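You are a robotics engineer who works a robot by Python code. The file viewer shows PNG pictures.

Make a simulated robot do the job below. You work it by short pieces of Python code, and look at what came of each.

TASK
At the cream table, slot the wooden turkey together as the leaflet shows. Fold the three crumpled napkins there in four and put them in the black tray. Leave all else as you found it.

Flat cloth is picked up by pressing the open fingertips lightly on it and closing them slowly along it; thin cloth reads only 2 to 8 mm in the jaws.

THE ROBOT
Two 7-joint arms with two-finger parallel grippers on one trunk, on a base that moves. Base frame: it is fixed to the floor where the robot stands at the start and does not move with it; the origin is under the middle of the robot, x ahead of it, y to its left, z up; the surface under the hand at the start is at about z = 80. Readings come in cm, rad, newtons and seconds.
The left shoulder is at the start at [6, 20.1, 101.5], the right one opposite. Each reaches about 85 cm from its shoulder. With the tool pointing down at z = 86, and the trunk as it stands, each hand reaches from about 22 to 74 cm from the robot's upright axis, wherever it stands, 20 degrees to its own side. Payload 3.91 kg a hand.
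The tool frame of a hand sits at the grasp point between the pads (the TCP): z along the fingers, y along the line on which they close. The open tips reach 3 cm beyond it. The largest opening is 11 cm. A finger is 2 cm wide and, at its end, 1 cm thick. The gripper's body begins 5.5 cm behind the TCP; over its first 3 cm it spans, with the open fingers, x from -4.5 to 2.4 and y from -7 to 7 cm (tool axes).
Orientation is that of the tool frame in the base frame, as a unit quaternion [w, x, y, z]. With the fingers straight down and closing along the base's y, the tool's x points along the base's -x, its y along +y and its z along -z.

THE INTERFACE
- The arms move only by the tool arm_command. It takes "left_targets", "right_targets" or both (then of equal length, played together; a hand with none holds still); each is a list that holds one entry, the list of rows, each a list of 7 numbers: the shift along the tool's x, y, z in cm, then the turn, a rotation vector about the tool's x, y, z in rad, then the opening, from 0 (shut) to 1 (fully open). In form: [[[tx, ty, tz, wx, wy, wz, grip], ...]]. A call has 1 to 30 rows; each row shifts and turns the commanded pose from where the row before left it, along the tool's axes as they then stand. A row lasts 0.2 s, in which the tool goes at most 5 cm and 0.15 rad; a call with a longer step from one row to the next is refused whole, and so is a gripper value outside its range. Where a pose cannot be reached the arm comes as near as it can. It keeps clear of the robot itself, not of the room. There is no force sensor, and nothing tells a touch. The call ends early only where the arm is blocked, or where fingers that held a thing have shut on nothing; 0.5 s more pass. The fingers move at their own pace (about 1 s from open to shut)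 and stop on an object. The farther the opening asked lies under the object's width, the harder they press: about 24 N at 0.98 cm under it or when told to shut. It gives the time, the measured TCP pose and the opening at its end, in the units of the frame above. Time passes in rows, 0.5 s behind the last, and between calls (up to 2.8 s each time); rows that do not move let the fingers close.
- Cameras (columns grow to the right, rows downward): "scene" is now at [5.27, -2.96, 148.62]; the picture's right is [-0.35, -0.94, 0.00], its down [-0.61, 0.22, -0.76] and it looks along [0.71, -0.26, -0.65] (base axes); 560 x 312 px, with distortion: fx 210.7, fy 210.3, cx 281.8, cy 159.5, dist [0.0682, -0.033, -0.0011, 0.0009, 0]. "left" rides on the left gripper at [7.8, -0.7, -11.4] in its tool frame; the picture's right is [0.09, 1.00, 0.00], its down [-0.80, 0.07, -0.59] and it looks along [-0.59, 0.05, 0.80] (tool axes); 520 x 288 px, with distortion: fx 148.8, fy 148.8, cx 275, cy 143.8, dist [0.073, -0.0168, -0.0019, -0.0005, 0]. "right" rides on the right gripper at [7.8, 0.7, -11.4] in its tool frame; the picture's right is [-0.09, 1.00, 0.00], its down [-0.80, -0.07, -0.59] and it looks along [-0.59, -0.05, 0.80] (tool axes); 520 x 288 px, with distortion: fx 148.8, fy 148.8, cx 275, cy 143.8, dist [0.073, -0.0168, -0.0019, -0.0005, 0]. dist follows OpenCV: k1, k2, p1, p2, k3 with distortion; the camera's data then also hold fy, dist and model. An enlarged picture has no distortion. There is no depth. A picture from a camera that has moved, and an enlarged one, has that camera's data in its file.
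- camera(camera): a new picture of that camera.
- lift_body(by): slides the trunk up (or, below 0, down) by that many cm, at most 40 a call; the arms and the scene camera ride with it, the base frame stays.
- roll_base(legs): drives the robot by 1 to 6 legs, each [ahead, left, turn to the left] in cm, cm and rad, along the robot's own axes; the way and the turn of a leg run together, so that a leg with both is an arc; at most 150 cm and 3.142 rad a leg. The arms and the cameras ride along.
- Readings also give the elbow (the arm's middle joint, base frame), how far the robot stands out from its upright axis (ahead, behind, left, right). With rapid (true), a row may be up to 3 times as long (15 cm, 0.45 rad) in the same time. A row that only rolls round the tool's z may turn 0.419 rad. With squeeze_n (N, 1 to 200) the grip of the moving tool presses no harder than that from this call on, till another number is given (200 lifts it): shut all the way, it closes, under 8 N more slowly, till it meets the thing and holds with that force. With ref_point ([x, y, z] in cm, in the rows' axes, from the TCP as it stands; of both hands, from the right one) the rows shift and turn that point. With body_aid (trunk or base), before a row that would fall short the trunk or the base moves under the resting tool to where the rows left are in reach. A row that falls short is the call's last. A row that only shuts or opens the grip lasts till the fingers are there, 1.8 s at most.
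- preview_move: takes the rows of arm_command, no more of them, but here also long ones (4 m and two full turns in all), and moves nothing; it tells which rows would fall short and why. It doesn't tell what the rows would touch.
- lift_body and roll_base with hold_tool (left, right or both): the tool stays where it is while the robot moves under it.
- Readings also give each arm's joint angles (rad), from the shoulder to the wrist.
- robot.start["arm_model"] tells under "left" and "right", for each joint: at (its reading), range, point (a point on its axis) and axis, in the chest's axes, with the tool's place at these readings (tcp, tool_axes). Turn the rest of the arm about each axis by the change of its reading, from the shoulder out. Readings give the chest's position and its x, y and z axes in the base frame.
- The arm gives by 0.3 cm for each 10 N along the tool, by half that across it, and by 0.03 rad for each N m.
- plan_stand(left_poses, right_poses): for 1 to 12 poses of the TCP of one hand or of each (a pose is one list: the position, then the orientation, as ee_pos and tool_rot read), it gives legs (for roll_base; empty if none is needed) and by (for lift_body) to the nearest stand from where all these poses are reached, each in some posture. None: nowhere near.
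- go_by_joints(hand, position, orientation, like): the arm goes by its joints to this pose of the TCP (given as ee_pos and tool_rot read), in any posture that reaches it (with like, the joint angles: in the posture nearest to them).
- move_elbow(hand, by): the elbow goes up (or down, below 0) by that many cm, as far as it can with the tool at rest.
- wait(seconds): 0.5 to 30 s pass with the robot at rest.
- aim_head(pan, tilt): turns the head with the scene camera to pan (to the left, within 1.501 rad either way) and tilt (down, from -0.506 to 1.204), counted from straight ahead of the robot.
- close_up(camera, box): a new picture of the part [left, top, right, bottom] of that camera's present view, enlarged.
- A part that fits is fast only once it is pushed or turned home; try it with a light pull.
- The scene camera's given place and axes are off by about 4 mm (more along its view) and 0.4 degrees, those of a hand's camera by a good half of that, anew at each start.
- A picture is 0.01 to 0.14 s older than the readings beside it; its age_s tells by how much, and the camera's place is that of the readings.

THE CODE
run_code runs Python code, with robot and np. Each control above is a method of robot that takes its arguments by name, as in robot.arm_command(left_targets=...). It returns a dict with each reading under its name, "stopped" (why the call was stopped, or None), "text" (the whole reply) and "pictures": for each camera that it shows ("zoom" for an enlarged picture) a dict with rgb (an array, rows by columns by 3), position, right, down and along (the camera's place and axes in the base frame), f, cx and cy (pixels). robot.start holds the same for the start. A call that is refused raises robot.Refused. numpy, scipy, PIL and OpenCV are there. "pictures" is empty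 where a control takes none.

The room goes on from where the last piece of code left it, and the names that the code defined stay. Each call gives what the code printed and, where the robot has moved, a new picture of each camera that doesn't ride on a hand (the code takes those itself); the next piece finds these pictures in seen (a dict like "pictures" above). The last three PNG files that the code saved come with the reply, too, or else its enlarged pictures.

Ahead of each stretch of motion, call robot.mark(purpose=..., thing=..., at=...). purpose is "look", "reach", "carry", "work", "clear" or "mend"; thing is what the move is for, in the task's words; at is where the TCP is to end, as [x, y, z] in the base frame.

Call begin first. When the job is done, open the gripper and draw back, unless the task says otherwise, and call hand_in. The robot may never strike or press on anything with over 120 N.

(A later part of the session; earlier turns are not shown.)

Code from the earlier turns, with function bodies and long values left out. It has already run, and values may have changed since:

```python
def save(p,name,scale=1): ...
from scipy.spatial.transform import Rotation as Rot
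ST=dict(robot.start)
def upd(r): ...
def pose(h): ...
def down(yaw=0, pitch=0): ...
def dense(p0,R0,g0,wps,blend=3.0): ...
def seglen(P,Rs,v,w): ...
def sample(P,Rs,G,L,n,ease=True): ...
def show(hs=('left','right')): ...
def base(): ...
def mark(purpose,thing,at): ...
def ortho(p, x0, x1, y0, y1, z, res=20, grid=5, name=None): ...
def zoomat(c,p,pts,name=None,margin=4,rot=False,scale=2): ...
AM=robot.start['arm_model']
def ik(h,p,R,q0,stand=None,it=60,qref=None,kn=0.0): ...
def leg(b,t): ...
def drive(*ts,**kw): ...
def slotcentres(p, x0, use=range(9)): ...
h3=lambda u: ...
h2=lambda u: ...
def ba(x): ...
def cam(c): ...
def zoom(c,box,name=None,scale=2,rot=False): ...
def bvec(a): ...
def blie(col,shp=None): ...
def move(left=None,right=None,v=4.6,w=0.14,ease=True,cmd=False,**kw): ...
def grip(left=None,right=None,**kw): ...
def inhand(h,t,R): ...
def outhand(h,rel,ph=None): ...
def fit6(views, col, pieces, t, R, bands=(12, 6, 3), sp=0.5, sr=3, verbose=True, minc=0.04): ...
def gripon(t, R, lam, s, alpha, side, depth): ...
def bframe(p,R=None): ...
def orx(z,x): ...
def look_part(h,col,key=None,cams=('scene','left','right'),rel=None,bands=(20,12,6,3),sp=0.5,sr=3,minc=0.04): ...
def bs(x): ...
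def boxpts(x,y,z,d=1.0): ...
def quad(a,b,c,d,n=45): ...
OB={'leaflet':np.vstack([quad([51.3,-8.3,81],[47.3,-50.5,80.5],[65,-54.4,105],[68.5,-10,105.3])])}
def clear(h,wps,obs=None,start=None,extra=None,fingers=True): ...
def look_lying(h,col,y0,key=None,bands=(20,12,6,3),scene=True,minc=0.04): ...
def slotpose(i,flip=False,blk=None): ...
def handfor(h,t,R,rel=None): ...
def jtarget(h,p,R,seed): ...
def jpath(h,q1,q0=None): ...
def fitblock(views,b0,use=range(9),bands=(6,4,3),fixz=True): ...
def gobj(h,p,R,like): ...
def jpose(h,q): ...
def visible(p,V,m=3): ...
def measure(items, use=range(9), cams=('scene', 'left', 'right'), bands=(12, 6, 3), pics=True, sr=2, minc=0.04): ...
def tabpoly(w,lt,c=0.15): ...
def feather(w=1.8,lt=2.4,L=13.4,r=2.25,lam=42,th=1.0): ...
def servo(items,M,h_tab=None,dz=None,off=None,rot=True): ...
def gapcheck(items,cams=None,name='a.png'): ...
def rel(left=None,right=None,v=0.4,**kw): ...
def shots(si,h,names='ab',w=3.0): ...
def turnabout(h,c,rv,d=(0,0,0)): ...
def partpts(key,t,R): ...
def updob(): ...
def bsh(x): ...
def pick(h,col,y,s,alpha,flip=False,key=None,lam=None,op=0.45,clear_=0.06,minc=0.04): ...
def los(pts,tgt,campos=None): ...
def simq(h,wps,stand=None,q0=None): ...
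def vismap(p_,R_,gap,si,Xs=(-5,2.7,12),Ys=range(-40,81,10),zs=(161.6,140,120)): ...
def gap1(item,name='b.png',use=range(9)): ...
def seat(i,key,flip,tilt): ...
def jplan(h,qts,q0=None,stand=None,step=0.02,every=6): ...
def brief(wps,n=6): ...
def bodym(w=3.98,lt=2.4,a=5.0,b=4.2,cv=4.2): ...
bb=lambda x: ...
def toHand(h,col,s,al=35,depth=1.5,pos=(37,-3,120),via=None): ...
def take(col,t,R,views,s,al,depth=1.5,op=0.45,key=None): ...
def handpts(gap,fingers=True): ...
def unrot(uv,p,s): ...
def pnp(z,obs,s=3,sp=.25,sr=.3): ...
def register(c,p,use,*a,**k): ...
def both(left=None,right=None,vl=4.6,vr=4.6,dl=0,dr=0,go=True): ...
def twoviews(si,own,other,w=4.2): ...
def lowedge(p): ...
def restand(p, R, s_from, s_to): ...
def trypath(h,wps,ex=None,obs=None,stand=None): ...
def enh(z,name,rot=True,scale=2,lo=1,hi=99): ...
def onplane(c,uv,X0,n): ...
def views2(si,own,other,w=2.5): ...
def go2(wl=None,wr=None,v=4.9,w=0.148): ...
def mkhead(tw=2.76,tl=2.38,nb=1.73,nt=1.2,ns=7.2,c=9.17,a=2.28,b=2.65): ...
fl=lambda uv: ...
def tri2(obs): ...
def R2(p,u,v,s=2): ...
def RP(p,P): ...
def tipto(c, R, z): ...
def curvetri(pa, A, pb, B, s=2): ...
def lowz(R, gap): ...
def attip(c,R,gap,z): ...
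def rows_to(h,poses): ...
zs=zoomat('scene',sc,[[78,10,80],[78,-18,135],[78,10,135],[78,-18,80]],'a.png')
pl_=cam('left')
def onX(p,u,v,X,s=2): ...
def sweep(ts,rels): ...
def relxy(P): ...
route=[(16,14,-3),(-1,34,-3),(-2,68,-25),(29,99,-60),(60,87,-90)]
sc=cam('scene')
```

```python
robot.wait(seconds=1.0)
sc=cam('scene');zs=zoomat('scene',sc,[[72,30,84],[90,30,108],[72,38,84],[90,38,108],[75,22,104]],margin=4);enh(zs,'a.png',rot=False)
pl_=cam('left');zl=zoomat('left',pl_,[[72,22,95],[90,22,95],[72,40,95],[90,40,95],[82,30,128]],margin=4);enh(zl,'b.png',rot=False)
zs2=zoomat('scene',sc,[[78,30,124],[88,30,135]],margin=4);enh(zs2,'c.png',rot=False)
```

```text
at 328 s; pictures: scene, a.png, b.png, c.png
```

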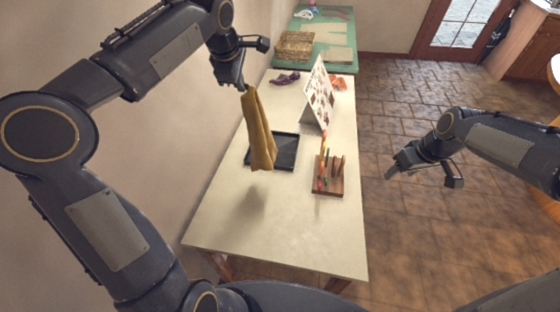

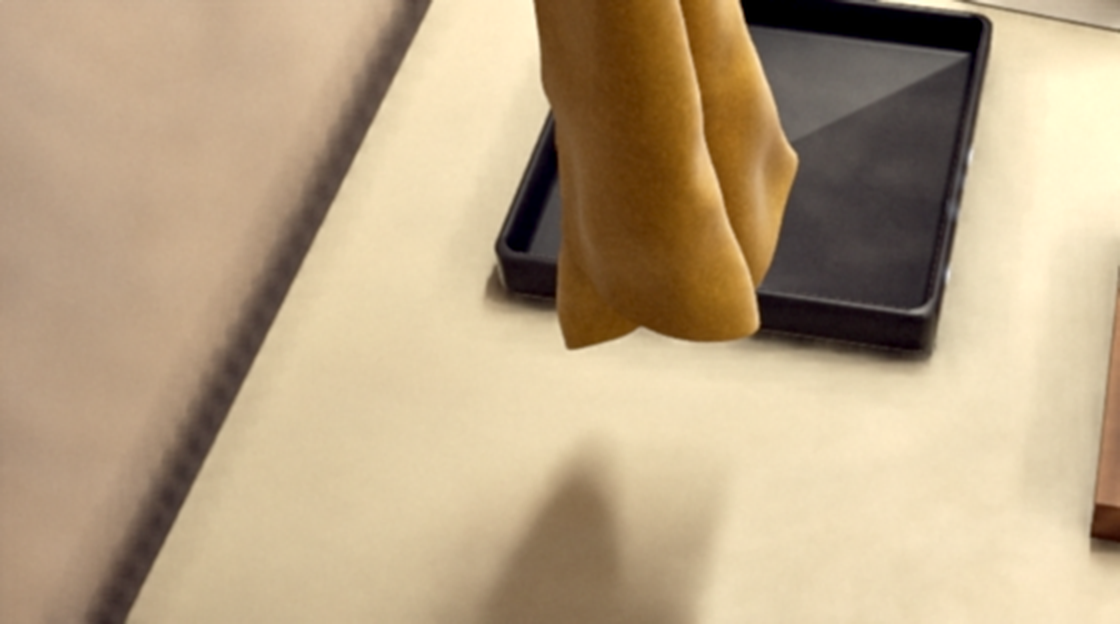

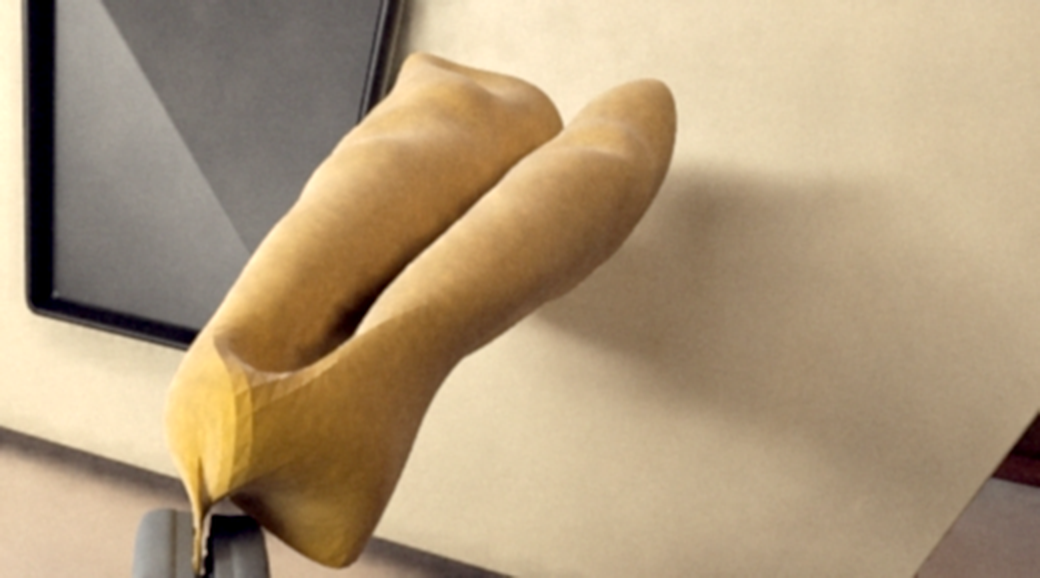

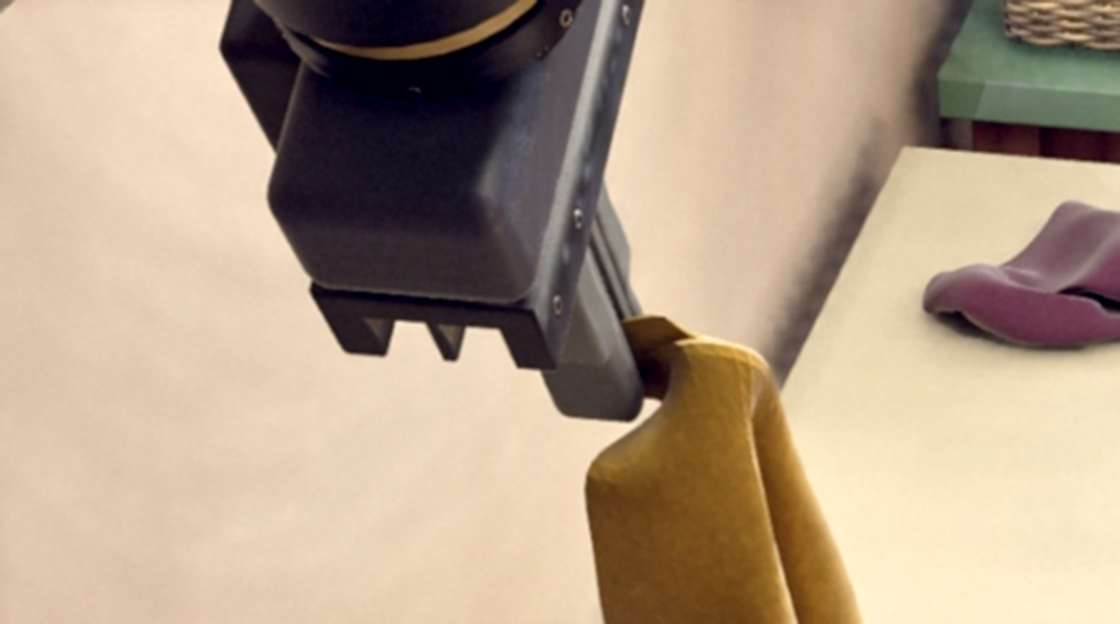

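```python
OB['leaflet']=OB['leaflet'];
def elbX(h,wps,q0=None,stand=None):
    p0,R0=pose(h);P,Rs,G=dense(p0,R0,1,wps);L=seglen(P,Rs,5,.15);pp,rr,_=sample(P,Rs,G,L,int(L.sum())+1,False)
    q=np.array(ST[h+'_joint angles']);mx=0;we=0;mg=9;rg=np.array(AM[h]['range']);m6=9
    for a,b in zip(pp,rr):
        q,e,er,pts=ik(h,a,b,q,stand,it=15);mx=max(mx,pts[3][0],pts[5][0]);we=max(we,e+10*er);mg=min(mg,(q-rg[:,0]).min(),(rg[:,1]-q).min());m6=min(m6,abs(q[5]))
    print(h,'max X %.1f err %.2f margin %.2f min|j6| %.2f'%(mx,we,mg,m6),'q',q,'elb',pts[3].round(0),'rows',len(pp));return q
pl,Rl_=pose('left')
def hold(yaw,lean=15): return Rot.from_euler('x',-lean,degrees=True)*down(yaw)
wl=[(np.array([82,33,131.]),hold(-60,22),0),(np.array([81,35,131.]),hold(-120,18),0),(np.array([80,37,131.]),hold(-180,15),0)]
elbX('left',wl)
Rb=orx([0.85,-0.5,-0.15],[0,0,1]);pb=np.array([60,45,102.])
for seed in ([0.3,0.6,0.3,2.2,-1,1,-1.],[0.3,0.6,0.3,2.2,1,-1,1.5],[0.9,0.9,0.8,2.2,-1,1,-1.]): print(jtarget('right',pb,Rb,np.array(seed)))
pr,Rr_=pose('right');print(Rr_.apply([1,0,0]))
wr=[(np.array([45,47,110.]),orx([0.5,-0.4,-0.75],[0.8,0.5,0.2]),0.6),(pb,Rb,0.6)];elbX('right',wr);clear('right',wr)
```

```text
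left max X 95.4 err 0.00 margin 0.34 min|j6| 1.38 q [ 0.38  0.47  1.12  1.22 -0.86  1.67 -1.05] elb [ 95.  68. 141.] rows 22
(array([ 1.07,  1.63,  1.17,  2.28, -2.83,  0.35, -2.28]), np.float64(0.006318338835403301))
(array([ 1.02,  1.54,  1.12,  2.28,  0.03, -0.33,  1.19]), np.float64(4.996003610813204e-16))
(array([ 1.07,  1.63,  1.17,  2.28, -2.83,  0.35, -2.29]), np.float64(0.0011313419018835881))
[-0.37  0.9  -0.23]
right max X 42.5 err 0.00 margin 0.34 min|j6| 0.45 q [ 0.08  0.89  0.06  2.28  2.17  1.11 -0.26] elb [ 30.  54. 134.] rows 20
{'leaflet': (np.float64(49.5), array([ 60.,  45., 102.]), array([-1. ,  4.3,  3. ])), 'turkey': (np.float64(8.1), array([ 60.,  45., 102.]), array([-1. ,  4.9,  0.5])), 'block': (np.float64(20.2), array([ 60.,  45., 102.]), array([-1. ,  4.3,  3. ])), 'tray': (np.float64(27.9), array([ 60.,  45., 102.]), array([-1. ,  4.3,  3. ])), 'wall': (np.float64(40.3), array([ 60.,  45., 102.]), array([ 1. , -4.3,  3. ]))}
at 328 s; pictures: none, as the robot has not moved
```

```python
mark('reach','yellow napkin',pb);r=go2(wl,wr);robot.wait(seconds=1.5);show();print(ST['stands out'])
def clothviews(c0,r=10,z0=84,z1=110,cams=('scene','right','left')):
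    V={};B=[[c0[0]+a,c0[1]+b,z] for a in(-r,r) for b in(-r,r) for z in(z0,z1)]
    for c,n in zip(cams,'abc'):
        p=cam(c);k=visible(p,np.array(B,float));V[c]=zoomat(c,p,np.array(B,float)[k] if k.sum()>1 else B,margin=2);enh(V[c],n+'.png',rot=False,lo=0.2,hi=99.8)
    return V
V=clothviews([83,36],r=8)
```

```text
23 every row is in reach
left p [ 79.94  36.99 131.06] z [-0.   -0.26 -0.97] y [ 0.   -0.97  0.26] gap 0.17 q [0.367, 0.471, 1.112, 1.215, -0.852, 1.67, -1.042] elb [ 95.53  67.7  141.  ]
right p [ 60.    45.01 102.03] z [ 0.85 -0.51 -0.15] y [-0.51 -0.86  0.  ] gap 6.47 q [0.08, 0.885, 0.051, 2.286, 2.162, 1.114, -0.258] elb [ 30.7   54.46 134.  ]
[55.0, 29.0, 44.0, 36.0]
at 336 s; pictures: scene, a.png, b.png, c.png
```

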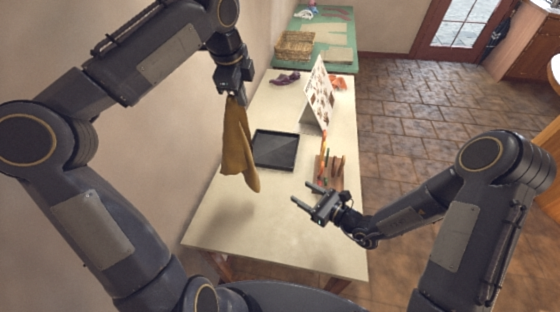

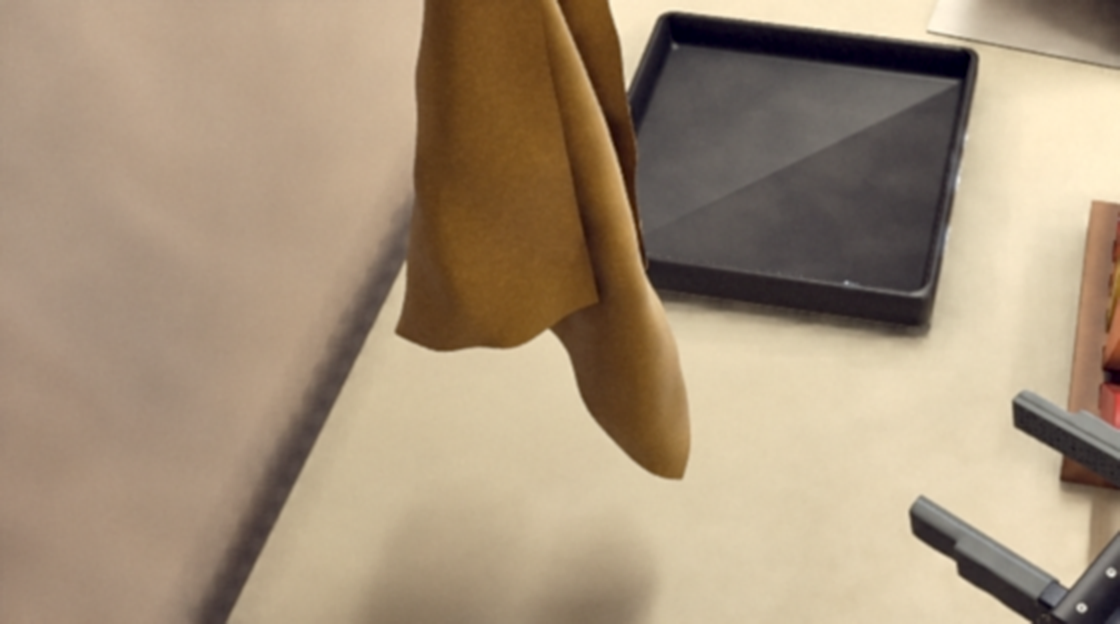

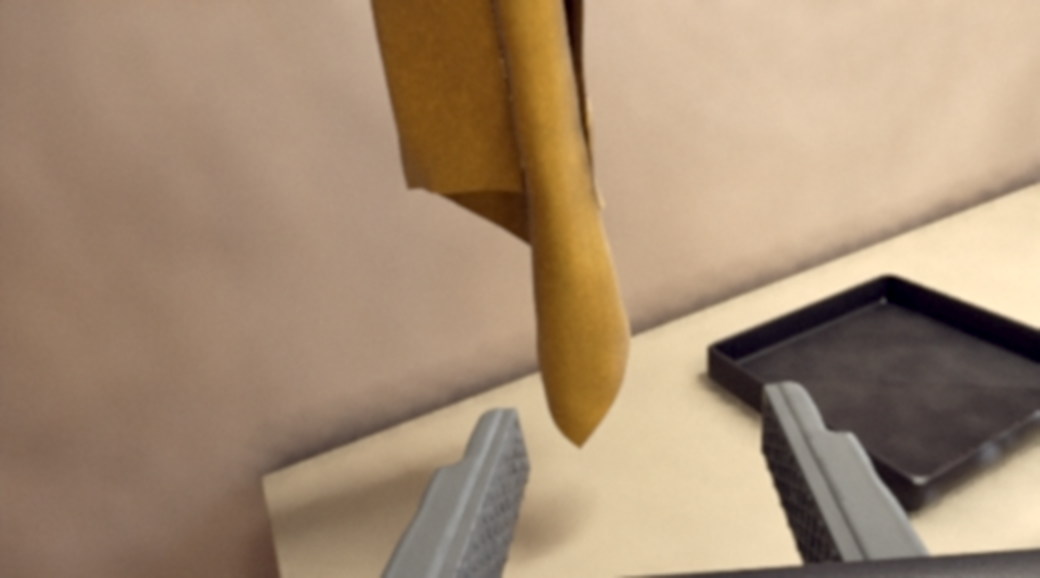

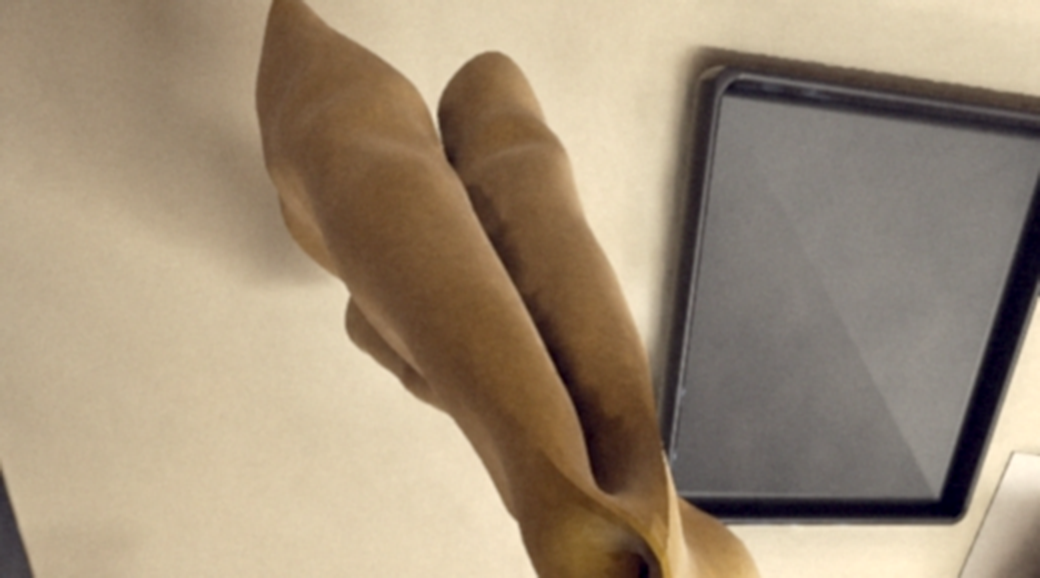

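```python
S_,R_=V['scene'],V['right']
for nm,a,b in (('D',(597,300),(523,190)),('B',(647,268),(604,208)),('C',(682,478),(581,447)),('lobe',(395,333),(408,187))): print(nm,tri2([R2(S_,*a),R2(R_,*b)]))
D0=tri2([R2(S_,597,300),R2(R_,523,190)])[0]
pr_=cam('right');zr=zoomat('right',pr_,[D0+[0,0,8],D0-[0,0,4]],margin=2);enh(zr,'b.png',rot=False)
sc=cam('scene');zs=zoomat('scene',sc,[D0+[0,0,8],D0-[0,0,4]],margin=2);enh(zs,'a.png',rot=False)
zs2=zoomat('scene',sc,[[80,36,132],[80,36,110]],margin=2);enh(zs2,'c.png',rot=False)
```

```text
D (array([ 81.63,  38.43, 102.78]), [0.21, 0.21])
B (array([ 80.19,  34.85, 101.39]), [0.28, 0.28])
C (array([78.39, 39.18, 88.97]), [0.25, 0.25])
lobe (array([ 90.86,  41.81, 102.05]), [0.01, 0.01])
at 336 s; pictures: b.png, a.png, c.png
```

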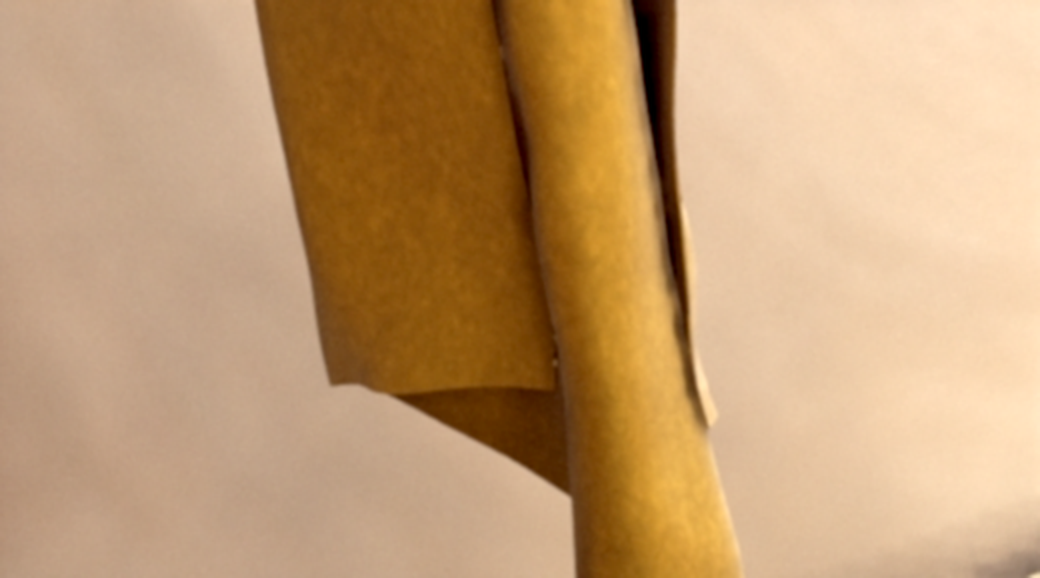

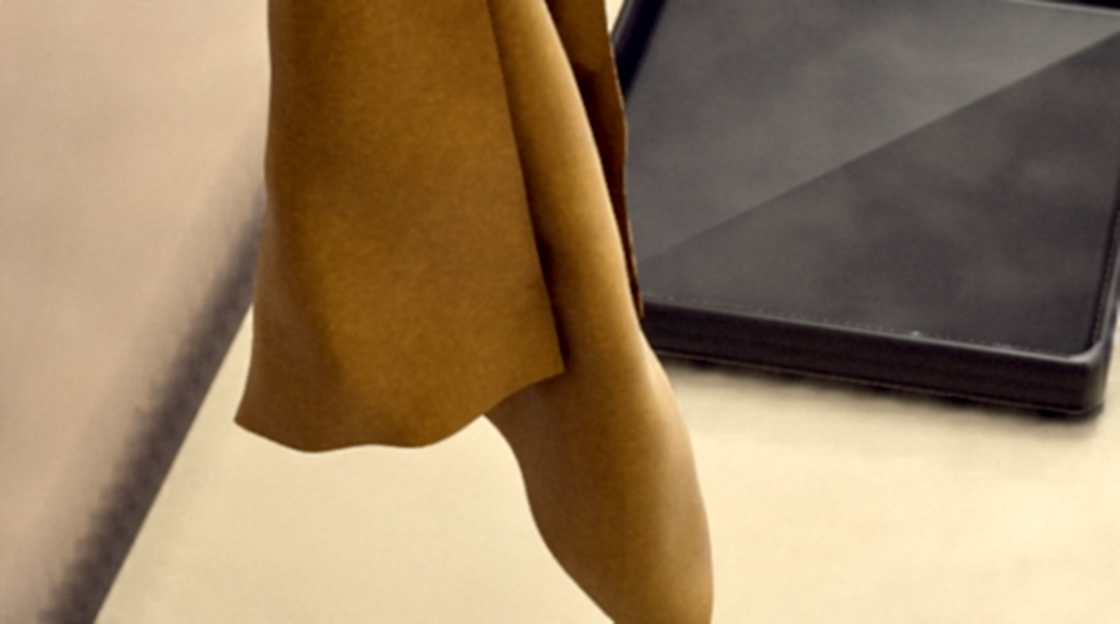

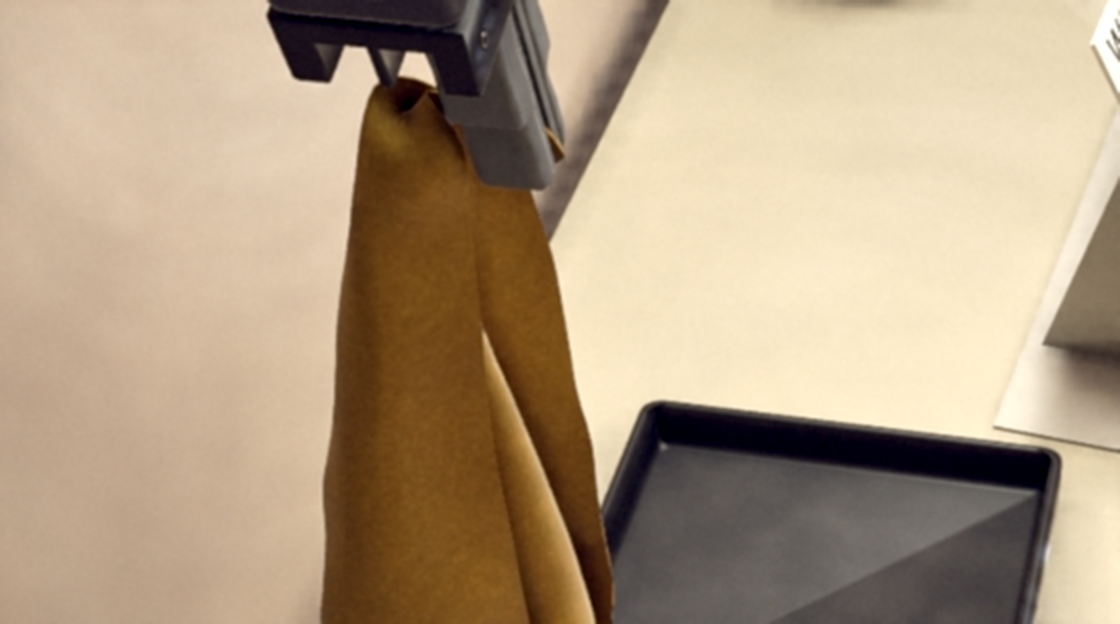

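```python
Rb=orx([0.9,-0.42,0],[0,0,1]);pb=np.array([70.5,39,118.])
wr=[(pb,Rb,0.36)];elbX('right',wr)
mark('reach','yellow napkin',[80,34.5,119]);move(right=wr);show(['right'])
pr_=cam('right');zr=zoomat('right',pr_,[[80,42,125],[80,28,125],[80,42,108],[80,28,108]],margin=2);enh(zr,'b.png',rot=False)
sc=cam('scene');zs=zoomat('scene',sc,[[80,36,130],[80,36,100]],margin=2);enh(zs,'a.png',rot=False)
```

```text
right max X 51.9 err 0.00 margin 0.40 min|j6| 0.80 q [-0.14  0.68  0.28  2.    2.22  0.8   0.12] elb [ 33.  59. 140.] rows 5
right p [ 70.56  38.91 117.98] z [ 0.91 -0.42 -0.  ] y [-0.42 -0.91  0.  ] gap 3.88 q [-0.131, 0.677, 0.276, 1.99, 2.196, 0.801, 0.141] elb [ 33.46  59.59 140.3 ]
at 338 s; pictures: scene, b.png, a.png
```

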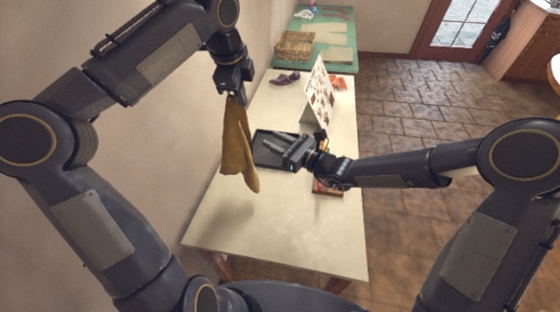

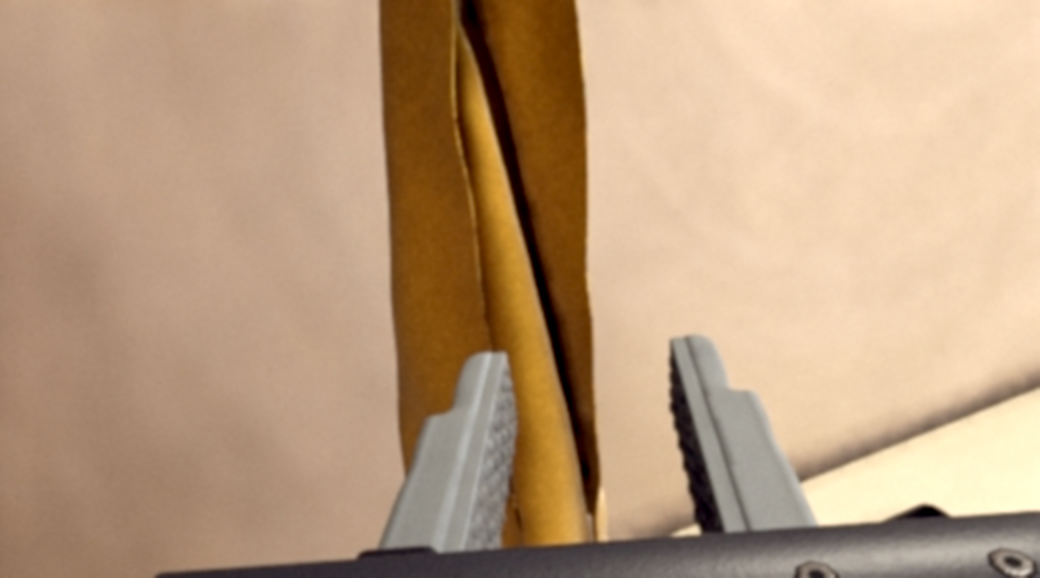

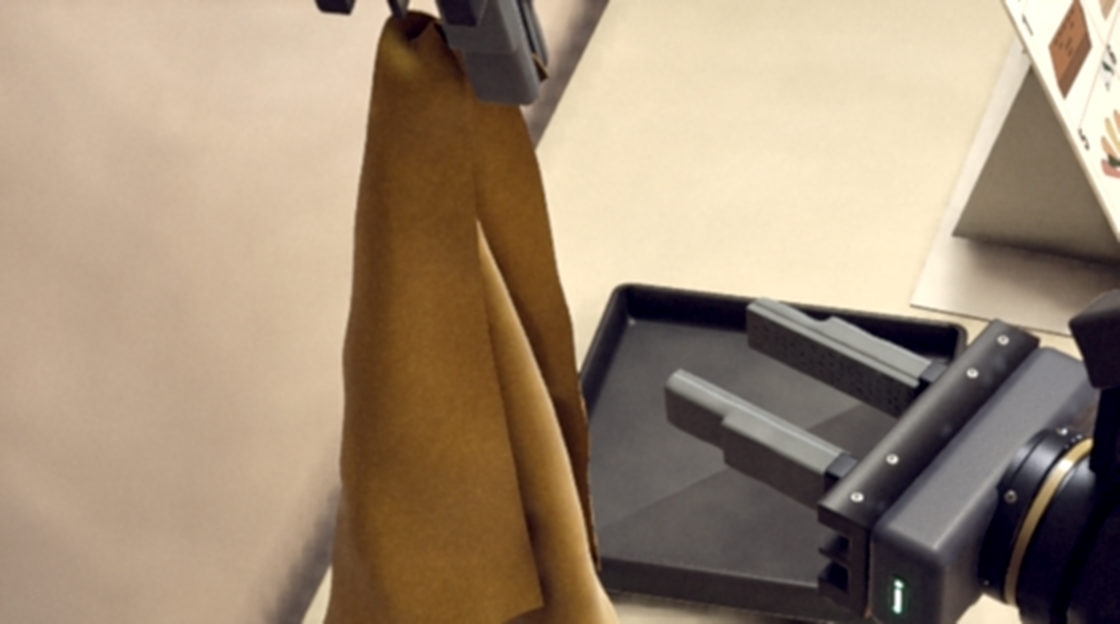

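```python
E=curvetri(zr,[(577,10),(584,100),(585,180),(587,270),(594,380),(600,490)],zs,[(520,105),(540,170),(556,265),(572,330),(590,450),(598,560)])
print('near edge');E2=curvetri(zr,[(455,10),(457,120),(474,220),(490,330)],zs,[(468,80),(476,180),(483,270),(495,370),(518,480),(542,605)])
print('crest');E3=curvetri(zr,[(466,50),(480,140),(507,285),(540,430)],zs,[(478,218),(495,265),(520,315),(555,420),(590,550)])
```

```text
(577, 10) [ 81.09  33.7  125.34] [0.25, 0.25] [520. 105.]
(584, 100) [ 81.08  33.52 123.26] [0.0, 0.0] [532. 144.]
(585, 180) [ 80.77  33.84 121.05] [0.0, 0.0] [545. 199.]
(587, 270) [ 80.62  34.12 118.19] [0.0, 0.0] [556. 264.]
(594, 380) [ 80.26  34.37 114.12] [0.02, 0.02] [575. 347.]
(600, 490) [ 80.14  34.63 108.89] [0.02, 0.02] [589. 443.]
near edge
(455, 10) [ 81.82  36.93 125.84] [0.01, 0.01] [473. 138.]
(457, 120) [ 81.87  37.45 123.18] [0.01, 0.01] [478. 210.]
(474, 220) [ 82.16  37.41 120.21] [0.0, 0.0] [483. 274.]
(490, 330) [ 82.35  37.51 116.26] [0.02, 0.02] [493. 354.]
crest
(466, 50) [ 81.38  37.65 124.22] [0.97, 0.97] [478. 218.]
(480, 140) [ 82.18  36.82 122.42] [0.12, 0.12] [478. 218.]
(507, 285) [ 81.31  36.9  118.11] [0.0, 0.0] [518. 310.]
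(540, 430) [ 80.63  36.74 112.43] [0.02, 0.02] [554. 417.]
at 338 s; pictures: none, as the robot has not moved
```

```python
Rb=orx([0.99,-0.12,0],[0,0,1]);g1=np.array([80.3,33.2,119.])
wr=[(g1-5*Rb.apply([0,0,1]),Rb,0.25),(g1,Rb,0.25)];elbX('right',wr)
move(right=wr,v=2);show(['right'])
def look2(P,r=6):
    P=np.array(P,float);B=[P+[a,b,c] for a in(-r/2,r/2) for b in(-r,r) for c in(-r,r)]
    pr_=cam('right');zr=zoomat('right',pr_,[P+[0,r,2],P+[0,-r,2],P+[2,0,r],P+[2,0,-r]],margin=2);enh(zr,'b.png',rot=False)
    sc=cam('scene');zs=zoomat('scene',sc,B,margin=2);enh(zs,'a.png',rot=False);return zs,zr
zs,zr=look2(g1+[1,0,0])
```

```text
right max X 59.9 err 0.00 margin 0.82 min|j6| 0.75 q [-0.22  0.98  0.32  1.41  1.54  0.75  0.76] elb [ 39.  53. 134.] rows 4
right p [ 80.29  33.2  118.95] z [ 0.99 -0.12  0.  ] y [-0.12 -0.99  0.  ] gap 2.87 q [-0.229, 0.97, 0.297, 1.41, 1.539, 0.77, 0.777] elb [ 39.47  53.63 134.7 ]
at 342 s; pictures: scene, b.png, a.png
```

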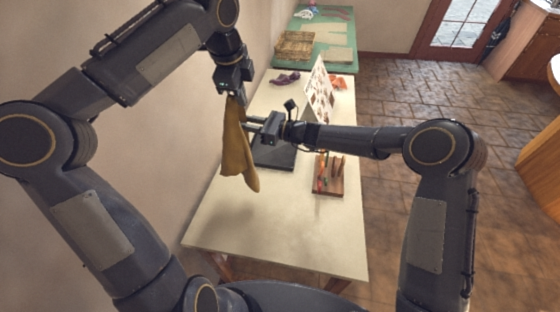

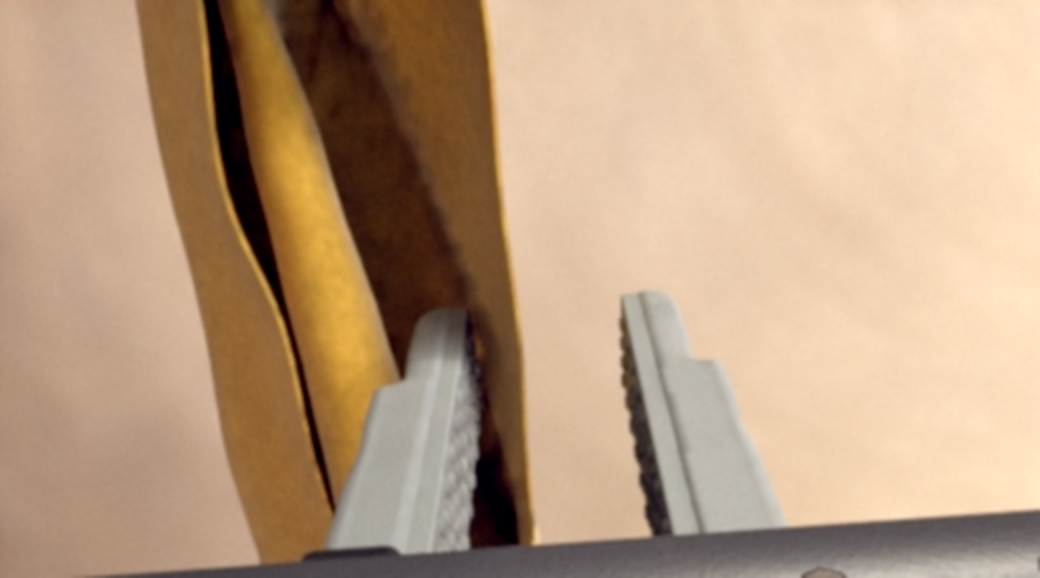

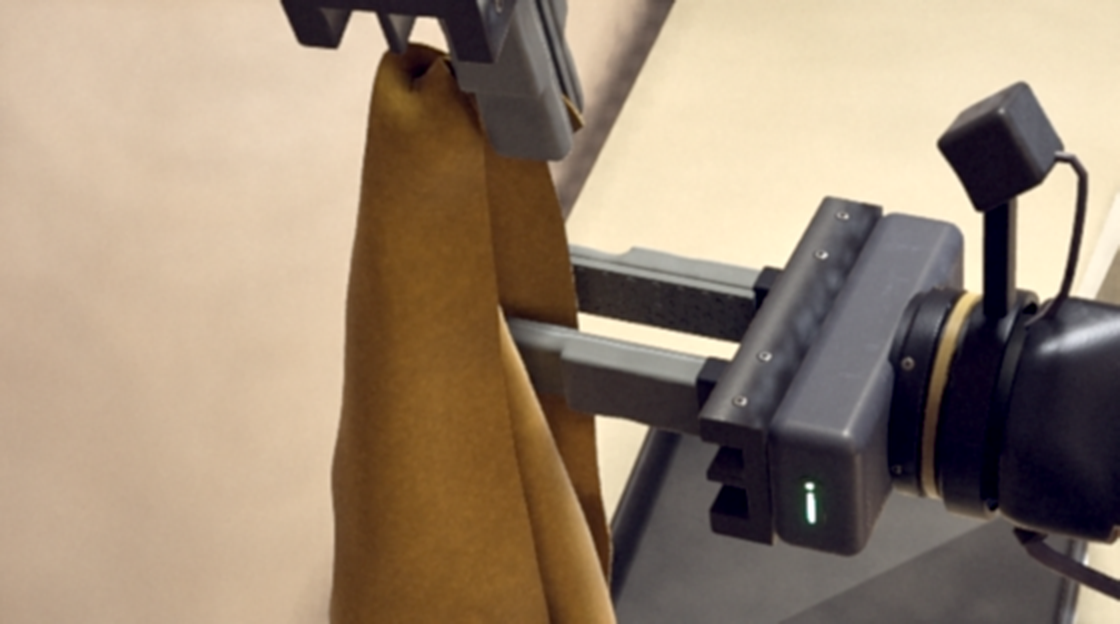

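```python
Rb2=orx([0.97,-0.12,-0.2],[0,0,1]);g2=np.array([80.3,33.6,110.])
wr=[(g2,Rb2,0.2)];elbX('right',wr+[(np.array([80.3,33.9,103.5]),Rb2,0)]);clear('right',wr+[(np.array([80.3,33.9,103.5]),Rb2,0)],obs={'t':OB['turkey']})
mark('work','yellow napkin',[80.3,33.9,103.5]);move(right=wr,v=1.2);show(['right'])
zs,zr=look2(g2+[1,0,-3])
```

```text
right max X 60.4 err 0.00 margin 0.87 min|j6| 0.68 q [-0.21  1.19  0.23  1.42  1.54  0.69  0.59] elb [ 42.  50. 129.] rows 4
{'t': (np.float64(6.5), array([ 80.3,  33.9, 103.5]), array([ -4.,   4., -22.]))}
right p [ 80.3   33.67 110.  ] z [ 0.97 -0.12 -0.2 ] y [-0.12 -0.99 -0.01] gap 2.27 q [-0.251, 1.049, 0.223, 1.433, 1.464, 0.681, 0.77] elb [ 41.08  52.35 132.9 ]
at 344 s; pictures: scene, b.png, a.png
```

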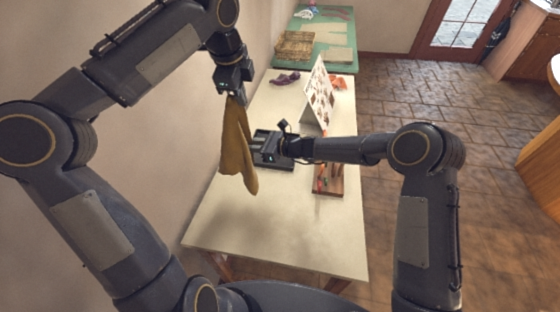

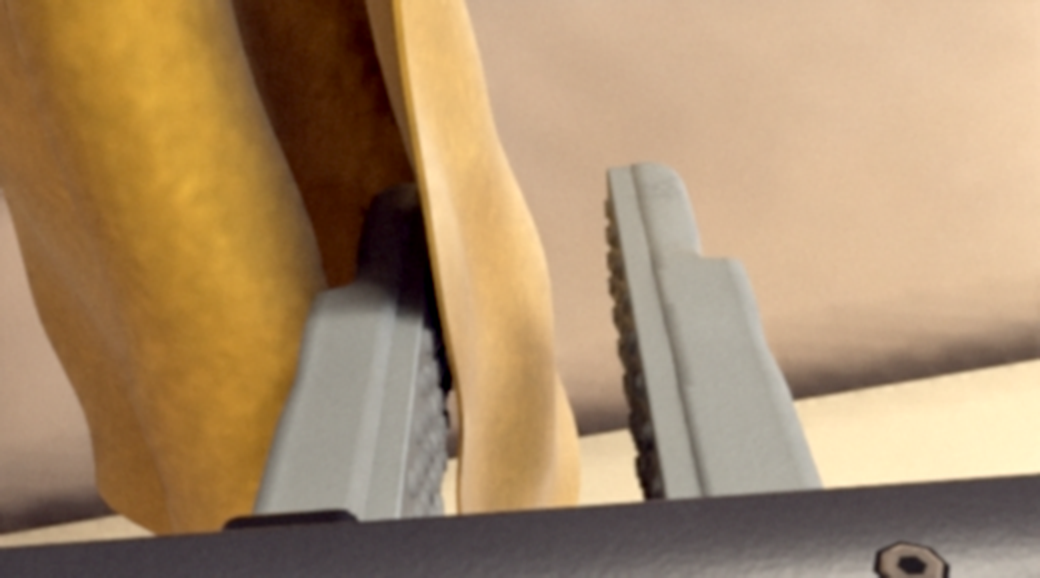

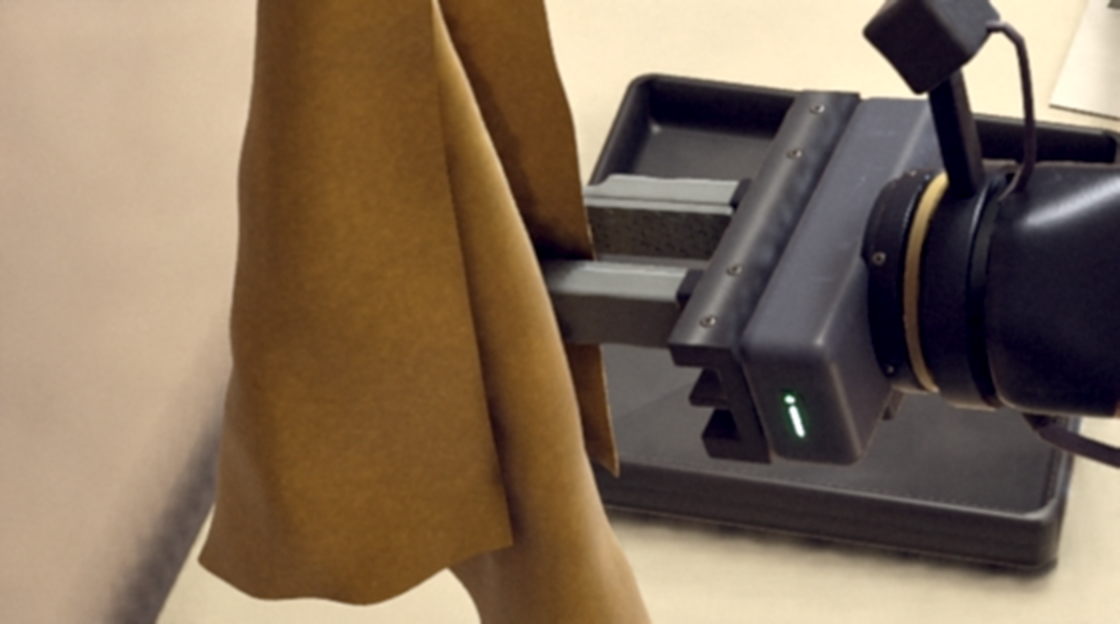

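```python
def onY(p,u,v,Y,s=2):
    o,r=R2(p,u,v,s);return o+r*(Y-o[1])/r[1]
print(onY(zs,618,475,34.7),onY(zs,594,258,34.6),onY(zs,600,345,34.6))
Bc=onY(zs,618,475,34.7)
g3=np.array([Bc[0]+0.0,33.8,Bc[2]+2.4])
move(right=[(g3,Rb2,0.2)],v=1.2);show(['right'])
zs,zr=look2(g3+[1,0,-1])
```

```text
[ 80.22  34.7  100.81] [ 80.01  34.6  110.68] [ 80.22  34.6  106.9 ]
right p [ 80.16  33.75 103.26] z [ 0.97 -0.12 -0.2 ] y [-0.12 -0.99  0.  ] gap 2.27 q [-0.202, 1.189, 0.222, 1.415, 1.532, 0.707, 0.586] elb [ 41.68  50.11 128.6 ]
at 346 s; pictures: scene, b.png, a.png
```

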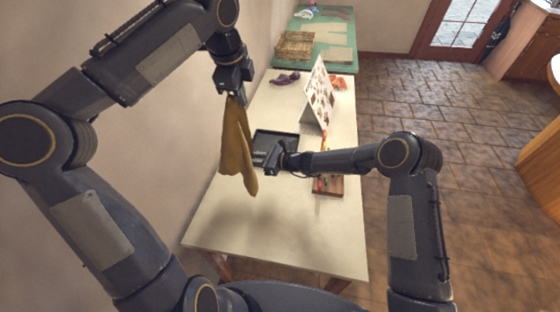

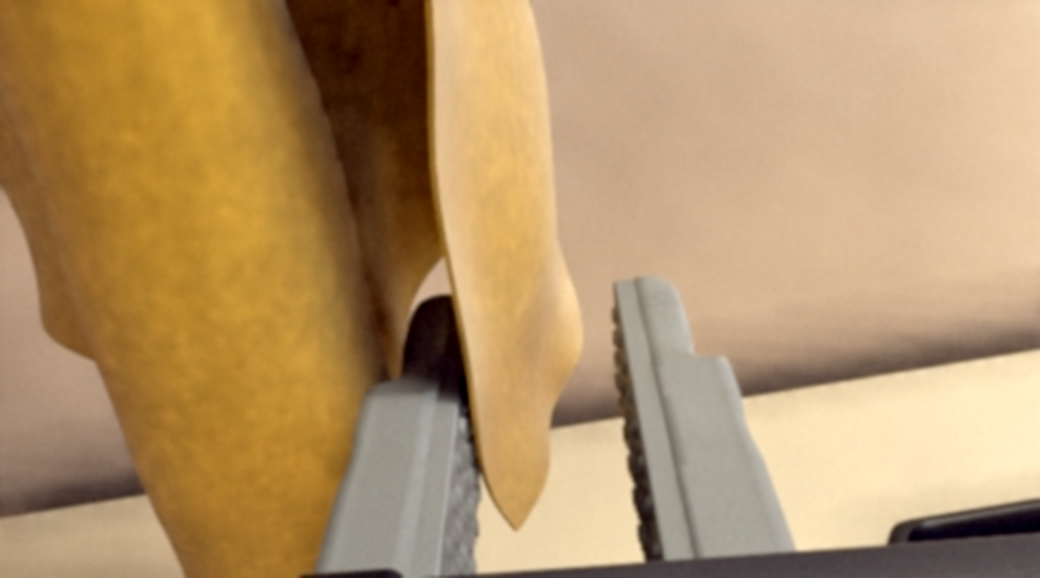

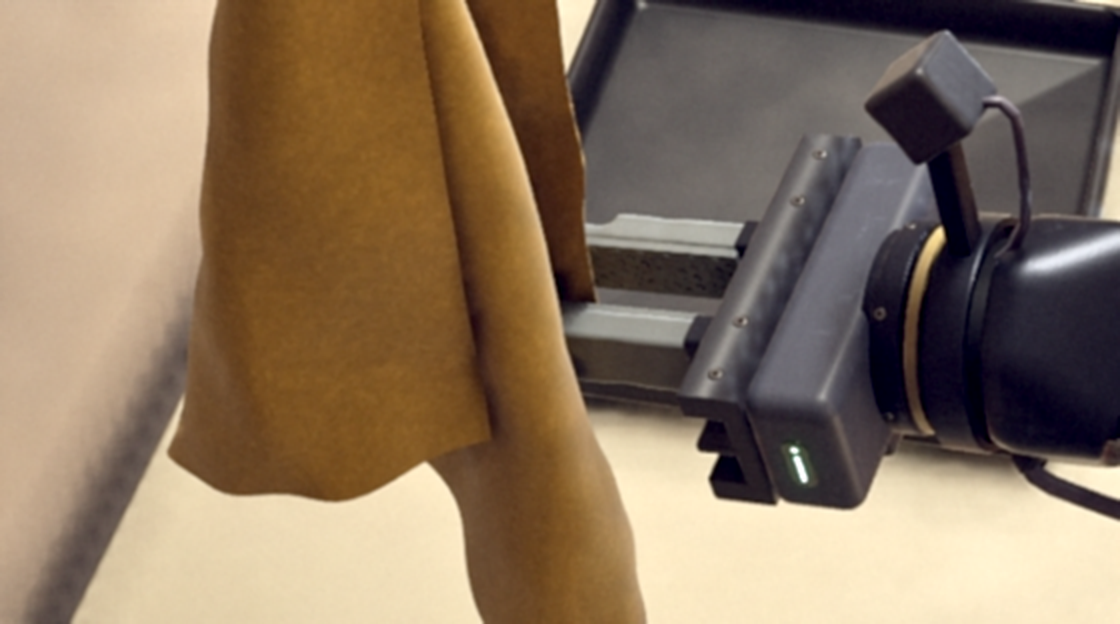

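```python
grip(right=0)
def RR(pitch=0,inw=0):
    # right hand: flat pinch, camera toward +X; pitch>0: fingers lean toward -Y; inw>0: fingers lean toward +X
    return Rot.from_euler('x',-pitch,degrees=True)*Rot.from_euler('y',-inw,degrees=True)*down(180)
def RLh(xang,pitch=0,inw=0):
    return Rot.from_euler('x',-pitch,degrees=True)*Rot.from_euler('y',inw,degrees=True)*down(xang+180)
for xa in (-70,-90):
  for XL in (86,89):
    wl=[(np.array([XL,52,118.]),RLh(xa,10),0),(np.array([XL,40,98.]),RLh(xa,0),0),(np.array([XL,55,85.]),RLh(xa,0),0)]
    for k in(1,2,3): elbX('left',wl[:k])
wr=[(np.array([68,42,110.]),RR(0,45),0),(np.array([63,52,116.]),RR(10,10),0),(np.array([63,40,96.]),RR(0,10),0),(np.array([63,55,84.]),RR(45,10),0)]
for k in(2,3,4): elbX('right',wr[:k])
clear('right',wr,obs={'t':OB['turkey']})
```

```text
gaps 0.17 0.17
left max X 101.9 err 0.00 margin 0.39 min|j6| 1.32 q [ 1.6   0.38  2.    1.98 -0.75  1.37 -2.24] elb [102.  82. 140.] rows 9
left max X 103.2 err 0.00 margin 0.40 min|j6| 1.17 q [ 0.72  0.83  0.92  1.73 -1.11  1.18 -2.16] elb [103.  63. 130.] rows 13
left max X 106.2 err 0.00 margin 0.40 min|j6| 0.81 q [ 0.87  0.91  0.64  2.23 -1.67  0.81 -1.68] elb [106.  65. 127.] rows 17
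left max X 102.5 err 0.00 margin 0.39 min|j6| 1.32 q [ 1.69  0.41  2.02  1.96 -0.76  1.38 -2.34] elb [102.  84. 139.] rows 9
left max X 104.4 err 0.00 margin 0.40 min|j6| 1.18 q [ 0.8   0.83  0.95  1.71 -1.12  1.19 -2.23] elb [104.  65. 130.] rows 13
left max X 107.7 err 0.00 margin 0.40 min|j6| 0.81 q [ 0.99  0.89  0.68  2.2  -1.64  0.81 -1.82] elb [108.  68. 127.] rows 17
left max X 104.1 err 0.00 margin 0.38 min|j6| 1.39 q [ 1.5   0.47  1.98  1.98 -0.82  1.45 -2.52] elb [104.  81. 138.] rows 11
left max X 104.4 err 0.00 margin 0.38 min|j6| 1.24 q [ 0.76  0.88  1.    1.73 -1.17  1.24 -2.48] elb [104.  63. 129.] rows 16
left max X 107.6 err 0.00 margin 0.38 min|j6| 0.89 q [ 0.95  0.96  0.74  2.23 -1.69  0.89 -2.04] elb [108.  66. 125.] rows 20
left max X 104.7 err 0.00 margin 0.38 min|j6| 1.39 q [ 1.59  0.5   2.01  1.96 -0.84  1.46 -2.61] elb [105.  82. 137.] rows 11
left max X 105.5 err 0.00 margin 0.37 min|j6| 1.25 q [ 0.84  0.88  1.03  1.71 -1.18  1.25 -2.55] elb [105.  65. 128.] rows 16
left max X 109.0 err 0.00 margin 0.37 min|j6| 0.89 q [ 1.06  0.95  0.78  2.2  -1.67  0.89 -2.18] elb [109.  69. 125.] rows 20
right max X 59.4 err 0.00 margin 0.77 min|j6| 0.65 q [-1.35  0.42 -0.71  1.87  0.02  0.92  2.23] elb [ 41.  78. 148.] rows 9
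right max X 59.4 err 0.00 margin 0.78 min|j6| 0.66 q [-0.73  0.98 -0.45  1.6   0.32  0.71  1.8 ] elb [ 51.  60. 139.] rows 13
right max X 67.1 err 0.00 margin 0.41 min|j6| 0.06 q [-1.15  1.47 -0.22  2.24  0.68 -0.94  2.02] elb [ 67.  67. 128.] rows 19
{'t': (np.float64(6.7), array([63. , 40.5, 95.6]), array([-2.4,  5.8, -5.5]))}
at 348 s; pictures: scene
```

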